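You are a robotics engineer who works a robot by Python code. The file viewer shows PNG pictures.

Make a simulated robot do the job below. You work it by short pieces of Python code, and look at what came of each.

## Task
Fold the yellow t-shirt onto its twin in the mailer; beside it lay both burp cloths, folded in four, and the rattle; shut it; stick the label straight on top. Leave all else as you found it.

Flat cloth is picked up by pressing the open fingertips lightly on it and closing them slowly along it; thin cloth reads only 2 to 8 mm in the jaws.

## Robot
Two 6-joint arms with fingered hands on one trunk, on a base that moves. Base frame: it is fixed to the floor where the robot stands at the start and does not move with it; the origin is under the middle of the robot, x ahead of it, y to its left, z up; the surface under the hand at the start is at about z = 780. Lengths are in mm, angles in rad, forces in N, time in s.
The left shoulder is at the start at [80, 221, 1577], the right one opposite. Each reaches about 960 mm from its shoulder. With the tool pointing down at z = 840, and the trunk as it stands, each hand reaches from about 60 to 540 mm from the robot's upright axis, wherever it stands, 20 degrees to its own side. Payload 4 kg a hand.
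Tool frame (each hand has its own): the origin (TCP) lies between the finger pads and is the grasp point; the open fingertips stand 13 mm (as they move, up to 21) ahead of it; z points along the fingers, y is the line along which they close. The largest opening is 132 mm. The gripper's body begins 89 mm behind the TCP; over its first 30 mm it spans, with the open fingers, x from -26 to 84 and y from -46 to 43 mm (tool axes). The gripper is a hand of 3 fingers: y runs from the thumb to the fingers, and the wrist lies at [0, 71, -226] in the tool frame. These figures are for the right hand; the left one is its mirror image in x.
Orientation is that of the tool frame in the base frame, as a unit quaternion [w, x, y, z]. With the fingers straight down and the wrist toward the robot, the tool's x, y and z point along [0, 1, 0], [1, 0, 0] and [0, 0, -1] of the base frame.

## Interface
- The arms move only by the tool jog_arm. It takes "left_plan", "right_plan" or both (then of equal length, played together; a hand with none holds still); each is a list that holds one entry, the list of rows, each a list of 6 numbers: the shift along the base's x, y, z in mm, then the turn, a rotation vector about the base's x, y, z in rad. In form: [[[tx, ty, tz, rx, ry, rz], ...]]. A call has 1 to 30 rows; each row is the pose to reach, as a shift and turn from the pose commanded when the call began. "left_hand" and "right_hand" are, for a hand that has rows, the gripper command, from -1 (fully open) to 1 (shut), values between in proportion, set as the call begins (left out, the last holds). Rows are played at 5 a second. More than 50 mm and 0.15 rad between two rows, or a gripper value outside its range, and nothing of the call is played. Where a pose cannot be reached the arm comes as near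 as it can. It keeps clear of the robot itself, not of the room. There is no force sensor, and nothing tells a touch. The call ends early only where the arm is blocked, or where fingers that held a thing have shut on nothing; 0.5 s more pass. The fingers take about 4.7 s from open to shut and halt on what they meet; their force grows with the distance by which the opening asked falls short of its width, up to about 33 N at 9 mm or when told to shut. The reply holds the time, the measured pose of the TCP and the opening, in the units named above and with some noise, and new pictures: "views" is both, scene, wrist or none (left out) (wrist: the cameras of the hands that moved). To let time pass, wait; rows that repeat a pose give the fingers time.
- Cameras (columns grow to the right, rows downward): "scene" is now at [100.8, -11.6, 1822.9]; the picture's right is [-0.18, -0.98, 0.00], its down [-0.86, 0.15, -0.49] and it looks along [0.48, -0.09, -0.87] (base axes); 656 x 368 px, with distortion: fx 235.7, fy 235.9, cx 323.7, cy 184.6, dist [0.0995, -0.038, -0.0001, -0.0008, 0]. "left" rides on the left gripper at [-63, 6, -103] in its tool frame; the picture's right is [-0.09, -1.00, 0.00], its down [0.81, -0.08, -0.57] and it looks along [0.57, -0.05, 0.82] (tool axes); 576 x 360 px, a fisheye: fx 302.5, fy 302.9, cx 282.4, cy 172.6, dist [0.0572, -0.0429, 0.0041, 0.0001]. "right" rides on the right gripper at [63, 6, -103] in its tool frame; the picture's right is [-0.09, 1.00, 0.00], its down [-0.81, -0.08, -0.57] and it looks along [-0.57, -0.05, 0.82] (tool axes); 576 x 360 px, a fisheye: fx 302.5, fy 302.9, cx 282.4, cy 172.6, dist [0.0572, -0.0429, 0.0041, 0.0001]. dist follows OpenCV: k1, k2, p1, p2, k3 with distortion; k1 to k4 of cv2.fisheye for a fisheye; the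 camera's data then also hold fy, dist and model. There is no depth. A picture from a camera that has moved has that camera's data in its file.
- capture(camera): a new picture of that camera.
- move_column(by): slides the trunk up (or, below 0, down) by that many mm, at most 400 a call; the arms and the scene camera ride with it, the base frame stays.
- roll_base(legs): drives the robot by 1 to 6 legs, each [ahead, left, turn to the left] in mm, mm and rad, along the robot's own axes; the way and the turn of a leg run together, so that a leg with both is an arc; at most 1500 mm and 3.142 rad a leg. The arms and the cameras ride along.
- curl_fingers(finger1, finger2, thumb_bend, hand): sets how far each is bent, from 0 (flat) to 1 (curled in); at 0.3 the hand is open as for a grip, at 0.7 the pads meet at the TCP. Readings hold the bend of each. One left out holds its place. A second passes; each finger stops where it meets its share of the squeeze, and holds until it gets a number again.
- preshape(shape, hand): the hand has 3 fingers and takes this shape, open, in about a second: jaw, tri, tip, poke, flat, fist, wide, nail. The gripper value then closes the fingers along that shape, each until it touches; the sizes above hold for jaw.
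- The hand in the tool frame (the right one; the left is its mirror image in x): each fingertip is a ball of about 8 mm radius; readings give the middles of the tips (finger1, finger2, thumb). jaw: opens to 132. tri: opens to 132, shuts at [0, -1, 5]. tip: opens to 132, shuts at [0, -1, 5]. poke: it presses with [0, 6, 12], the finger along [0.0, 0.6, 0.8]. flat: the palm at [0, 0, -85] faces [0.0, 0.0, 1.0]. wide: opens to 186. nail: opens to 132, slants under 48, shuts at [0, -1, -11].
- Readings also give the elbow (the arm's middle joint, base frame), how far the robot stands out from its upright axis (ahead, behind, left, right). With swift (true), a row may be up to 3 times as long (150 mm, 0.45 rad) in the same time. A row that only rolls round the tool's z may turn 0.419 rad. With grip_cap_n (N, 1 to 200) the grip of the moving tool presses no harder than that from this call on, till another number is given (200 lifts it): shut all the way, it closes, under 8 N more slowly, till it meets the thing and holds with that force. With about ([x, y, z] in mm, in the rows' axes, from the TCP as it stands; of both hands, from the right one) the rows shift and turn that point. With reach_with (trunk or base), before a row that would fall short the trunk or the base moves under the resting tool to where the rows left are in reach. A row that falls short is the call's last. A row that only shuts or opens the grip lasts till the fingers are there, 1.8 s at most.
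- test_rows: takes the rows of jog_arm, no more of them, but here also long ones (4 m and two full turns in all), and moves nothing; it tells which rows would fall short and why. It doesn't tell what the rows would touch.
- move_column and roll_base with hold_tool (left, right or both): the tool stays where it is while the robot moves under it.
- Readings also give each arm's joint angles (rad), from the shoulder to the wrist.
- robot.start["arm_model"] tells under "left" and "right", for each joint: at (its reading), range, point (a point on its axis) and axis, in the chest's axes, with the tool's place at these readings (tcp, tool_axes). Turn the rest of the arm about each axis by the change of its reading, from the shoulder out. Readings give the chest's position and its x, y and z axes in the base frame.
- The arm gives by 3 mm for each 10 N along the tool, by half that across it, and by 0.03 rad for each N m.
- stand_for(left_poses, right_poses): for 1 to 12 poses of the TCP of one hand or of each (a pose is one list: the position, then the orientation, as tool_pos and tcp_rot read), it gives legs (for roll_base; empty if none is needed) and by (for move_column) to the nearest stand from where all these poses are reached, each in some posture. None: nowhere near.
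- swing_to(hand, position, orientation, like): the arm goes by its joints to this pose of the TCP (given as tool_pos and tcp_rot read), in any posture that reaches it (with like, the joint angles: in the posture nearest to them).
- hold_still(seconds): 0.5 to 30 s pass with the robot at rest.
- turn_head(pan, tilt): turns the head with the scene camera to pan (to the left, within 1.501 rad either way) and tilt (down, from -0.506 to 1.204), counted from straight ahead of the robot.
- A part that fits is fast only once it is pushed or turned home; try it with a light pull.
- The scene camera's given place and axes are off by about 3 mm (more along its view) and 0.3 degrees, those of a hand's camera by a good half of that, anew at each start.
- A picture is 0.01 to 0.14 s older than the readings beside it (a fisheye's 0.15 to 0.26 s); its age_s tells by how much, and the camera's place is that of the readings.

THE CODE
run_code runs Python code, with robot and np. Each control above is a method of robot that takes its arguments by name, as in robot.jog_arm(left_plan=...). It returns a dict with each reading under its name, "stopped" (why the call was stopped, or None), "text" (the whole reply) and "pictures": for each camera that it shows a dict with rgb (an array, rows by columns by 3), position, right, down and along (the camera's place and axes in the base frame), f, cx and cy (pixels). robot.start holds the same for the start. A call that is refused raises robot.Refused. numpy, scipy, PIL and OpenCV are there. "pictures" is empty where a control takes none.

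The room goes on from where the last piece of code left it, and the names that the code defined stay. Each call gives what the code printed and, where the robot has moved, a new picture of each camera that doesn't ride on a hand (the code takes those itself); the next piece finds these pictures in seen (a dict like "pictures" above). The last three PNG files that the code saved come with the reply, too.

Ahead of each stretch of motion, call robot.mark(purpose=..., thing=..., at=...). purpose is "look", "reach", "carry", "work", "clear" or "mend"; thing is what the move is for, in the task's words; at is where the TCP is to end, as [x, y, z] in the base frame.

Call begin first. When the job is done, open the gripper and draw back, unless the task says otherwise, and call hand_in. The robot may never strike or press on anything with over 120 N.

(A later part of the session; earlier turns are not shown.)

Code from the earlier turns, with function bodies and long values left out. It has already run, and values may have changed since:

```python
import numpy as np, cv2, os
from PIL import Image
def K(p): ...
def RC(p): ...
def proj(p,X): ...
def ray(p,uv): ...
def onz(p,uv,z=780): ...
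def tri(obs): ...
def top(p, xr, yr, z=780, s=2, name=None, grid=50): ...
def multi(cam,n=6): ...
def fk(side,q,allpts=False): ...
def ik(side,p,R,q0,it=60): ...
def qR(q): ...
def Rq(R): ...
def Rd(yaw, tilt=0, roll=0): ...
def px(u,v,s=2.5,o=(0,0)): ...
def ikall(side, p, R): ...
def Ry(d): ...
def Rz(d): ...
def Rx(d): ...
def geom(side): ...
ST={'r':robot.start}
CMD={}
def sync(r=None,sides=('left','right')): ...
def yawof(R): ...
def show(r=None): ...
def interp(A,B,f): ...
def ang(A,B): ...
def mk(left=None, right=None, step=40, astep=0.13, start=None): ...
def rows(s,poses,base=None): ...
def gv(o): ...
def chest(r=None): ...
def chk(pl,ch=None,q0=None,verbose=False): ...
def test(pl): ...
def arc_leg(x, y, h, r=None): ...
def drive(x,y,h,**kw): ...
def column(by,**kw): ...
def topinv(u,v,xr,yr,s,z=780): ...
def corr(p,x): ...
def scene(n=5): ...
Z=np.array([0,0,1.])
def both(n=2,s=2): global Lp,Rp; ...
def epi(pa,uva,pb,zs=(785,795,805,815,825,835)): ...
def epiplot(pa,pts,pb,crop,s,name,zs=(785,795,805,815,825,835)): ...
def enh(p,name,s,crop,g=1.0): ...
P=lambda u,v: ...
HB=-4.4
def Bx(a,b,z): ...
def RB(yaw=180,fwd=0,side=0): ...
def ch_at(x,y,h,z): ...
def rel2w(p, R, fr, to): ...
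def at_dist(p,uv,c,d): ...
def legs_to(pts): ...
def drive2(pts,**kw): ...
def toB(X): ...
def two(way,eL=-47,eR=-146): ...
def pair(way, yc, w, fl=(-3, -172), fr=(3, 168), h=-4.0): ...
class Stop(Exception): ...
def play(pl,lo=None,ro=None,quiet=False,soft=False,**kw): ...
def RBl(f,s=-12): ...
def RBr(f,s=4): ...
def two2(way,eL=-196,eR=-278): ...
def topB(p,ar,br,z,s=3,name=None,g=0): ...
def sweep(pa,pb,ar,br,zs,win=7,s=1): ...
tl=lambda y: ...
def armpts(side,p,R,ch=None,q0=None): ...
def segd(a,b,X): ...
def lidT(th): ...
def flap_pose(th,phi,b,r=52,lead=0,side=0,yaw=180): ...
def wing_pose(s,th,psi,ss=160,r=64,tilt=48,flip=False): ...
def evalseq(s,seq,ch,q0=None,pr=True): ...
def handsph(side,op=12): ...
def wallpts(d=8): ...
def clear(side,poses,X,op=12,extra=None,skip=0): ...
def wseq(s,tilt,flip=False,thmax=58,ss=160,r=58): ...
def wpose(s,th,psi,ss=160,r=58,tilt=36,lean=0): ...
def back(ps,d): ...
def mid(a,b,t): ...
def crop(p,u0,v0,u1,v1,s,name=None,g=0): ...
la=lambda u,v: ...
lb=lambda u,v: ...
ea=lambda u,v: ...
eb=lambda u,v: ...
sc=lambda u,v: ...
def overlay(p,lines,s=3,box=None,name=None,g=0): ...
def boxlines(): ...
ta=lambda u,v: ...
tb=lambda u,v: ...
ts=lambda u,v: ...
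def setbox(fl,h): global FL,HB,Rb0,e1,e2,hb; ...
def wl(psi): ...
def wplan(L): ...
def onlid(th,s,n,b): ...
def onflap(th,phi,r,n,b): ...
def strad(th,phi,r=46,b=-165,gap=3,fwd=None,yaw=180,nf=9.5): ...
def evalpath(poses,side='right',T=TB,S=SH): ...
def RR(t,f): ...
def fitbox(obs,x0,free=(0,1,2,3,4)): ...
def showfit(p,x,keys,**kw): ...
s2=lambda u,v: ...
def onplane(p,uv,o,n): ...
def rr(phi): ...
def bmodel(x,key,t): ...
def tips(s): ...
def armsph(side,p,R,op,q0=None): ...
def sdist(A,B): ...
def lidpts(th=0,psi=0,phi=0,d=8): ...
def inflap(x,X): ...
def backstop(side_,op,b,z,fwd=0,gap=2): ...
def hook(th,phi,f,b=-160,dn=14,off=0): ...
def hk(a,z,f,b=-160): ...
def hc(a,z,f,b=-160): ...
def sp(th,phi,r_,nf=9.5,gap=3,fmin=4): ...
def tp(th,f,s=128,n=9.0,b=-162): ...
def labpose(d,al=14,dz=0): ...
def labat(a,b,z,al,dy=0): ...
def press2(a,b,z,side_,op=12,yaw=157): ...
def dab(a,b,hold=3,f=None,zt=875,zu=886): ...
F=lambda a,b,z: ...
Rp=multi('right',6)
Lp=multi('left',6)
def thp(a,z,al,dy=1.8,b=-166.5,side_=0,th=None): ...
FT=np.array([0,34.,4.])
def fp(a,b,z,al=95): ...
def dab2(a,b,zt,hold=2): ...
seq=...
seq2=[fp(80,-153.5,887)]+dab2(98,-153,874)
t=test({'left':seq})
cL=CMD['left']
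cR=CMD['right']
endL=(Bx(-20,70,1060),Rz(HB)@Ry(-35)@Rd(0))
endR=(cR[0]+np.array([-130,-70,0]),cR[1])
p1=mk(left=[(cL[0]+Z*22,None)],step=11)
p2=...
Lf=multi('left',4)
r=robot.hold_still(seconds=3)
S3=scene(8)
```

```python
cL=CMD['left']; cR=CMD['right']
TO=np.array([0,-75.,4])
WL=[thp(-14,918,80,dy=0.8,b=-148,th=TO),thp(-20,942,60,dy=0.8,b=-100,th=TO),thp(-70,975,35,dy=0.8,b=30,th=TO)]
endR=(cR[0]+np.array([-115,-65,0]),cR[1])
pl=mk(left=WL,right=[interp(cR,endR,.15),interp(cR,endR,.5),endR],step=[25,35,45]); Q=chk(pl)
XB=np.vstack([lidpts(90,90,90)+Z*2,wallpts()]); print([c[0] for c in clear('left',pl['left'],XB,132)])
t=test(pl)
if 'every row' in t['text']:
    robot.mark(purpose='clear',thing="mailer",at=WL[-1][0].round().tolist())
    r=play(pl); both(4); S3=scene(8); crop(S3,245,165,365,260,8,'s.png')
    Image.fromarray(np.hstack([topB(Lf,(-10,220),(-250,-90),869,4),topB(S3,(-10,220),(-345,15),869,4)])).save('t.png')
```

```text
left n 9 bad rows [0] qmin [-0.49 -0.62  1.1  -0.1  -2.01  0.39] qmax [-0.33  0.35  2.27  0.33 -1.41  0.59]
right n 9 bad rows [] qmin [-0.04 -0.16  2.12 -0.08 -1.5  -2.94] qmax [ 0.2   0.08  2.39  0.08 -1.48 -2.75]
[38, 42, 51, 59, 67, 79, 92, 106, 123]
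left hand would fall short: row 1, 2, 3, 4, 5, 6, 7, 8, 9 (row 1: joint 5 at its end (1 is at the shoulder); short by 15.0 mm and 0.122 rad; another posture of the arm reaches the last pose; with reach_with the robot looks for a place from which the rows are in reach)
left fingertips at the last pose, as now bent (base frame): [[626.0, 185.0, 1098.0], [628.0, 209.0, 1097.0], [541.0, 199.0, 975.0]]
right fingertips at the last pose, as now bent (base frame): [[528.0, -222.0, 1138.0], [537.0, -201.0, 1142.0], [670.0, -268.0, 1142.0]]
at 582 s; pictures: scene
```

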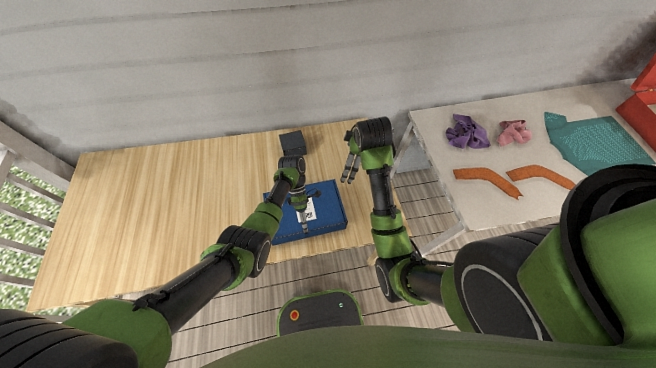

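```python
WL=[thp(-4,893,80,dy=0.8,b=-150,th=TO),thp(-8,908,62,dy=0.8,b=-120,th=TO),thp(-70,965,35,dy=0.8,b=30,th=TO)]
pl=mk(left=WL,right=[interp(cR,endR,.15),interp(cR,endR,.5),endR],step=[25,35,45]); Q=chk(pl); print(Q['left'][:,5].round(2))
print([c[0] for c in clear('left',pl['left'],XB,132)])
t=test(pl)
if 'every row' in t['text']:
    robot.mark(purpose='clear',thing="mailer",at=WL[-1][0].round().tolist())
    r=play(pl); both(4); S3=scene(8); crop(S3,245,165,365,260,8,'s.png')
    Image.fromarray(np.hstack([topB(Lf,(-10,220),(-250,-90),869,4),topB(S3,(-10,220),(-345,15),869,4)])).save('t.png')
```

```text
left n 10 bad rows [] qmin [-0.5  -0.61  1.02 -0.1  -1.97  0.4 ] qmax [-0.33  0.38  2.24  0.32 -1.38  0.59]
right n 10 bad rows [] qmin [-0.04 -0.16  2.12 -0.08 -1.5  -2.94] qmax [ 0.2   0.08  2.39  0.08 -1.48 -2.75]
[-1.97 -1.92 -1.9  -1.87 -1.82 -1.79 -1.72 -1.64 -1.52 -1.38]
[24, 16, 21, 26, 31, 46, 62, 78, 95, 115]
every row is in reach
left fingertips at the last pose, as now bent (base frame): [[626.0, 185.0, 1088.0], [628.0, 209.0, 1087.0], [541.0, 199.0, 965.0]]
right fingertips at the last pose, as now bent (base frame): [[528.0, -222.0, 1138.0], [537.0, -201.0, 1142.0], [670.0, -268.0, 1142.0]]
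t 585.5 stopped None base [195.3, 52.0, -0.08] chest z 1564.9
  left [579.7, 198.1, 1029.4] err [-0.7 -0.1  0.7] yaw -1 z [ 0.82 -0.01 -0.57] open 130.9 bend [0.3, 0.3, 0.31] tips [[-12.0, 73.7, 5.3], [12.2, 73.5, 6.7], [-0.2, -74.5, 4.1]] q [-0.35 -0.62  2.24 -0.12 -1.37  0.43]
  right [600.3, -240.5, 1145.6] err [ 0.1 -0.3  0.2] yaw 158 z [ 0.08  0.17 -0.98] open 131.8 bend [0.3, 0.3, 0.27] tips [[12.7, 73.2, 5.4], [-11.9, 74.0, 5.2], [0.4, -75.5, 4.5]] q [ 0.21 -0.17  2.39  0.08 -1.5  -2.95]
at 586 s; pictures: scene, left.png, right.png, s.png
```

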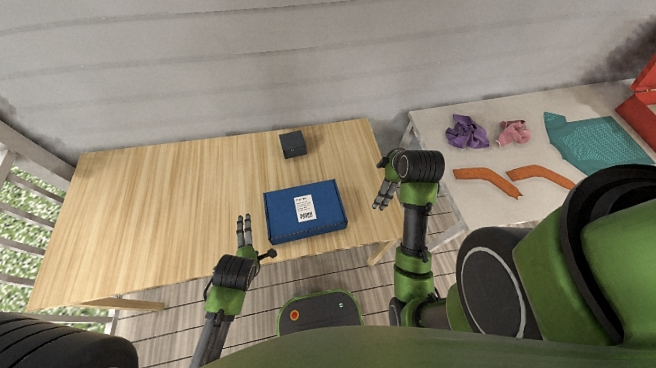

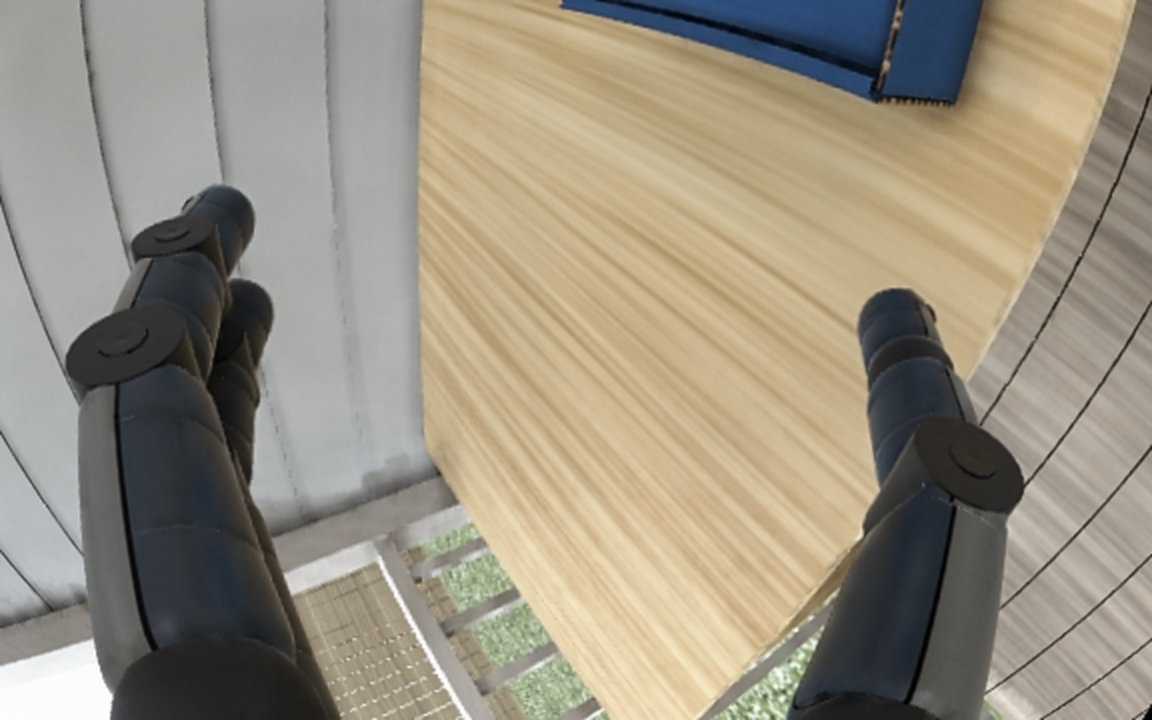

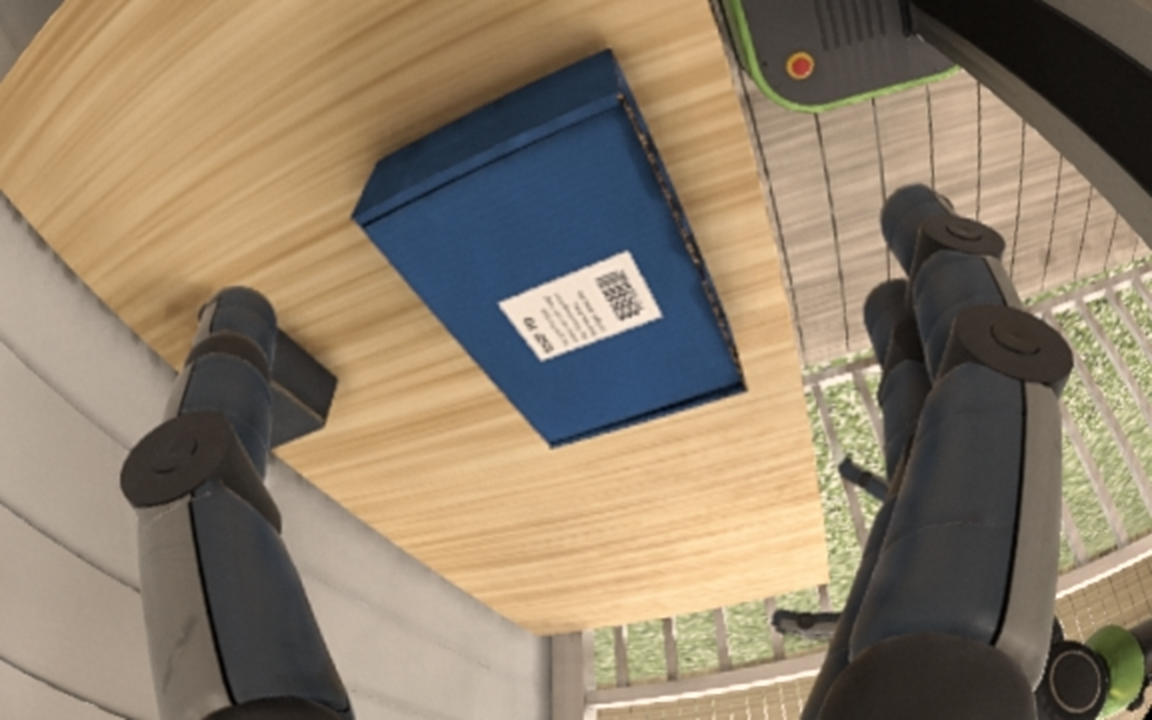

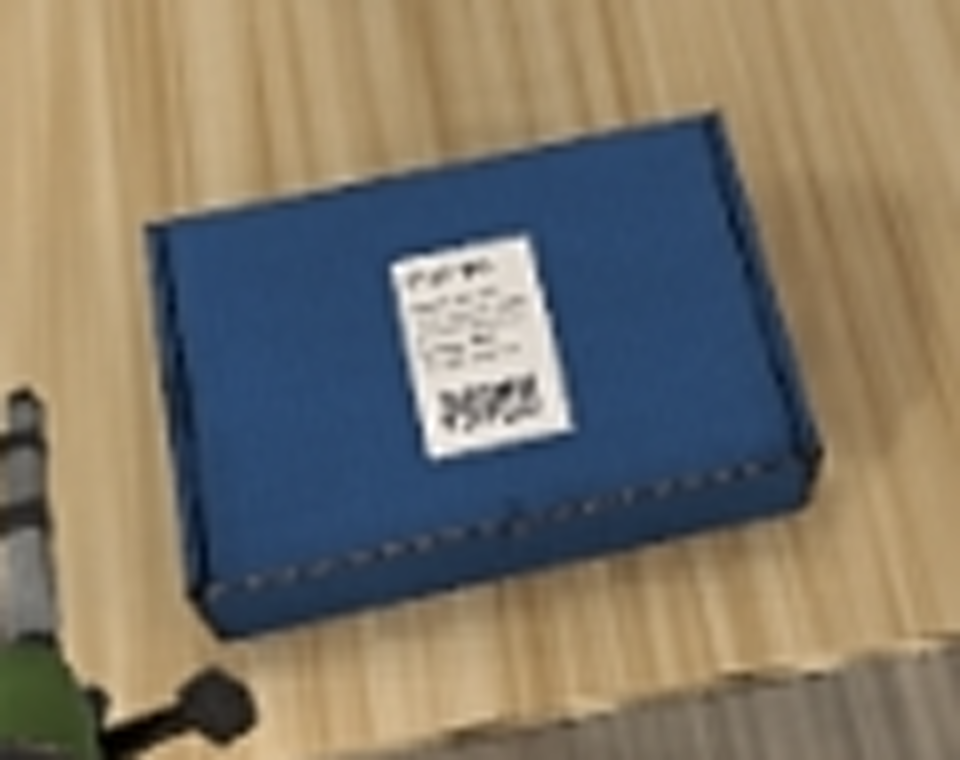

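```python
c=np.array([toB(onz(Rp,P(*uv),868))[0,:2] for uv in [(498,303),(541,362),(663,316),(629,251)]]); print(c.round(1))
b=np.array([toB(onz(Rp,P(*uv),868))[0,:2] for uv in [(352,217),(551,449),(747,389),(622,88)]]); print(b.round(1))
hd=lambda a,b_:np.degrees(np.arctan2(*(a-b_)[::-1]))
print('label',hd(c[0],c[3]),hd(c[1],c[2]),'box',hd(b[0],b[3]),hd(b[1],b[2]))
print('box corner now',Bx(*b[2],0)[:2].round(0),'at first ~(608,172); heading',HB)
topB(Rp,(-20,230),(-350,20),868,3,'t.png');
```

```text
[[ 160.1 -207. ]
 [ 161.2 -128.3]
 [  43.6 -134. ]
 [  44.6 -209.6]]
[[ 215.  -330.9]
 [ 215.3   -0.7]
 [   0.1   -5.3]
 [  -0.3 -332.3]]
label 1.2895573304711085 2.7749196910784644 box 0.3725636821973168 1.2245374329103826
box corner now [610. 161.] at first ~(608,172); heading -1.8735017663473696
at 586 s; pictures: t.png
```

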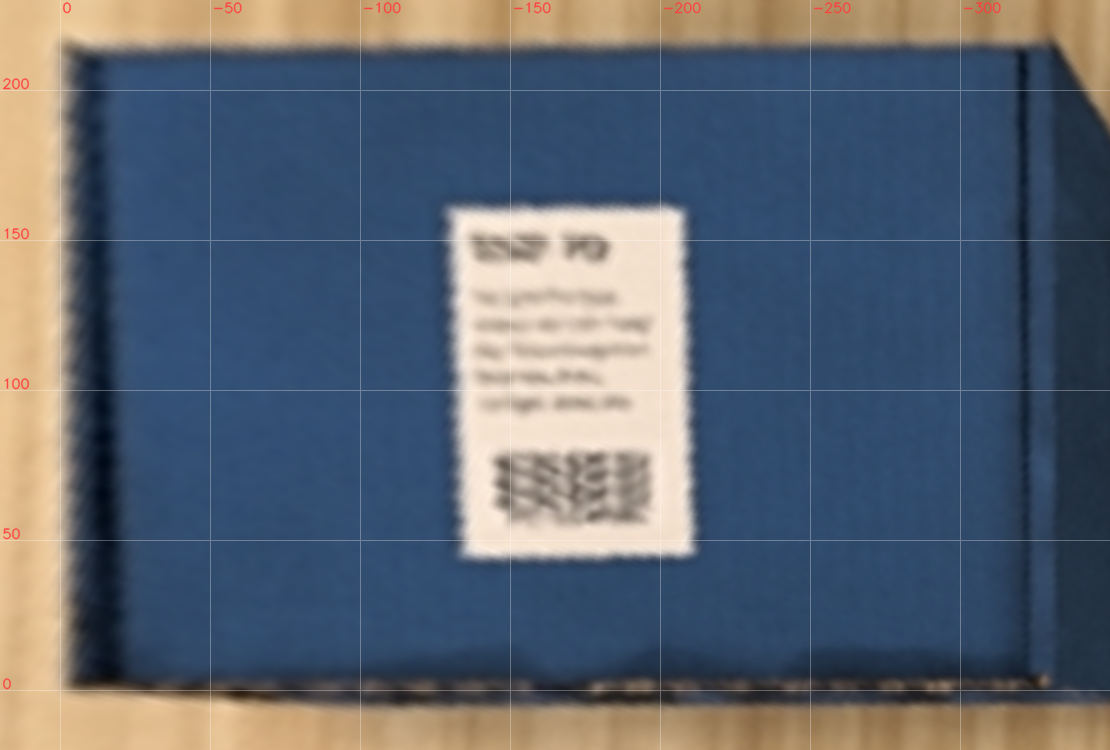

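Request:
hand_in()

```text
Handed in.
```

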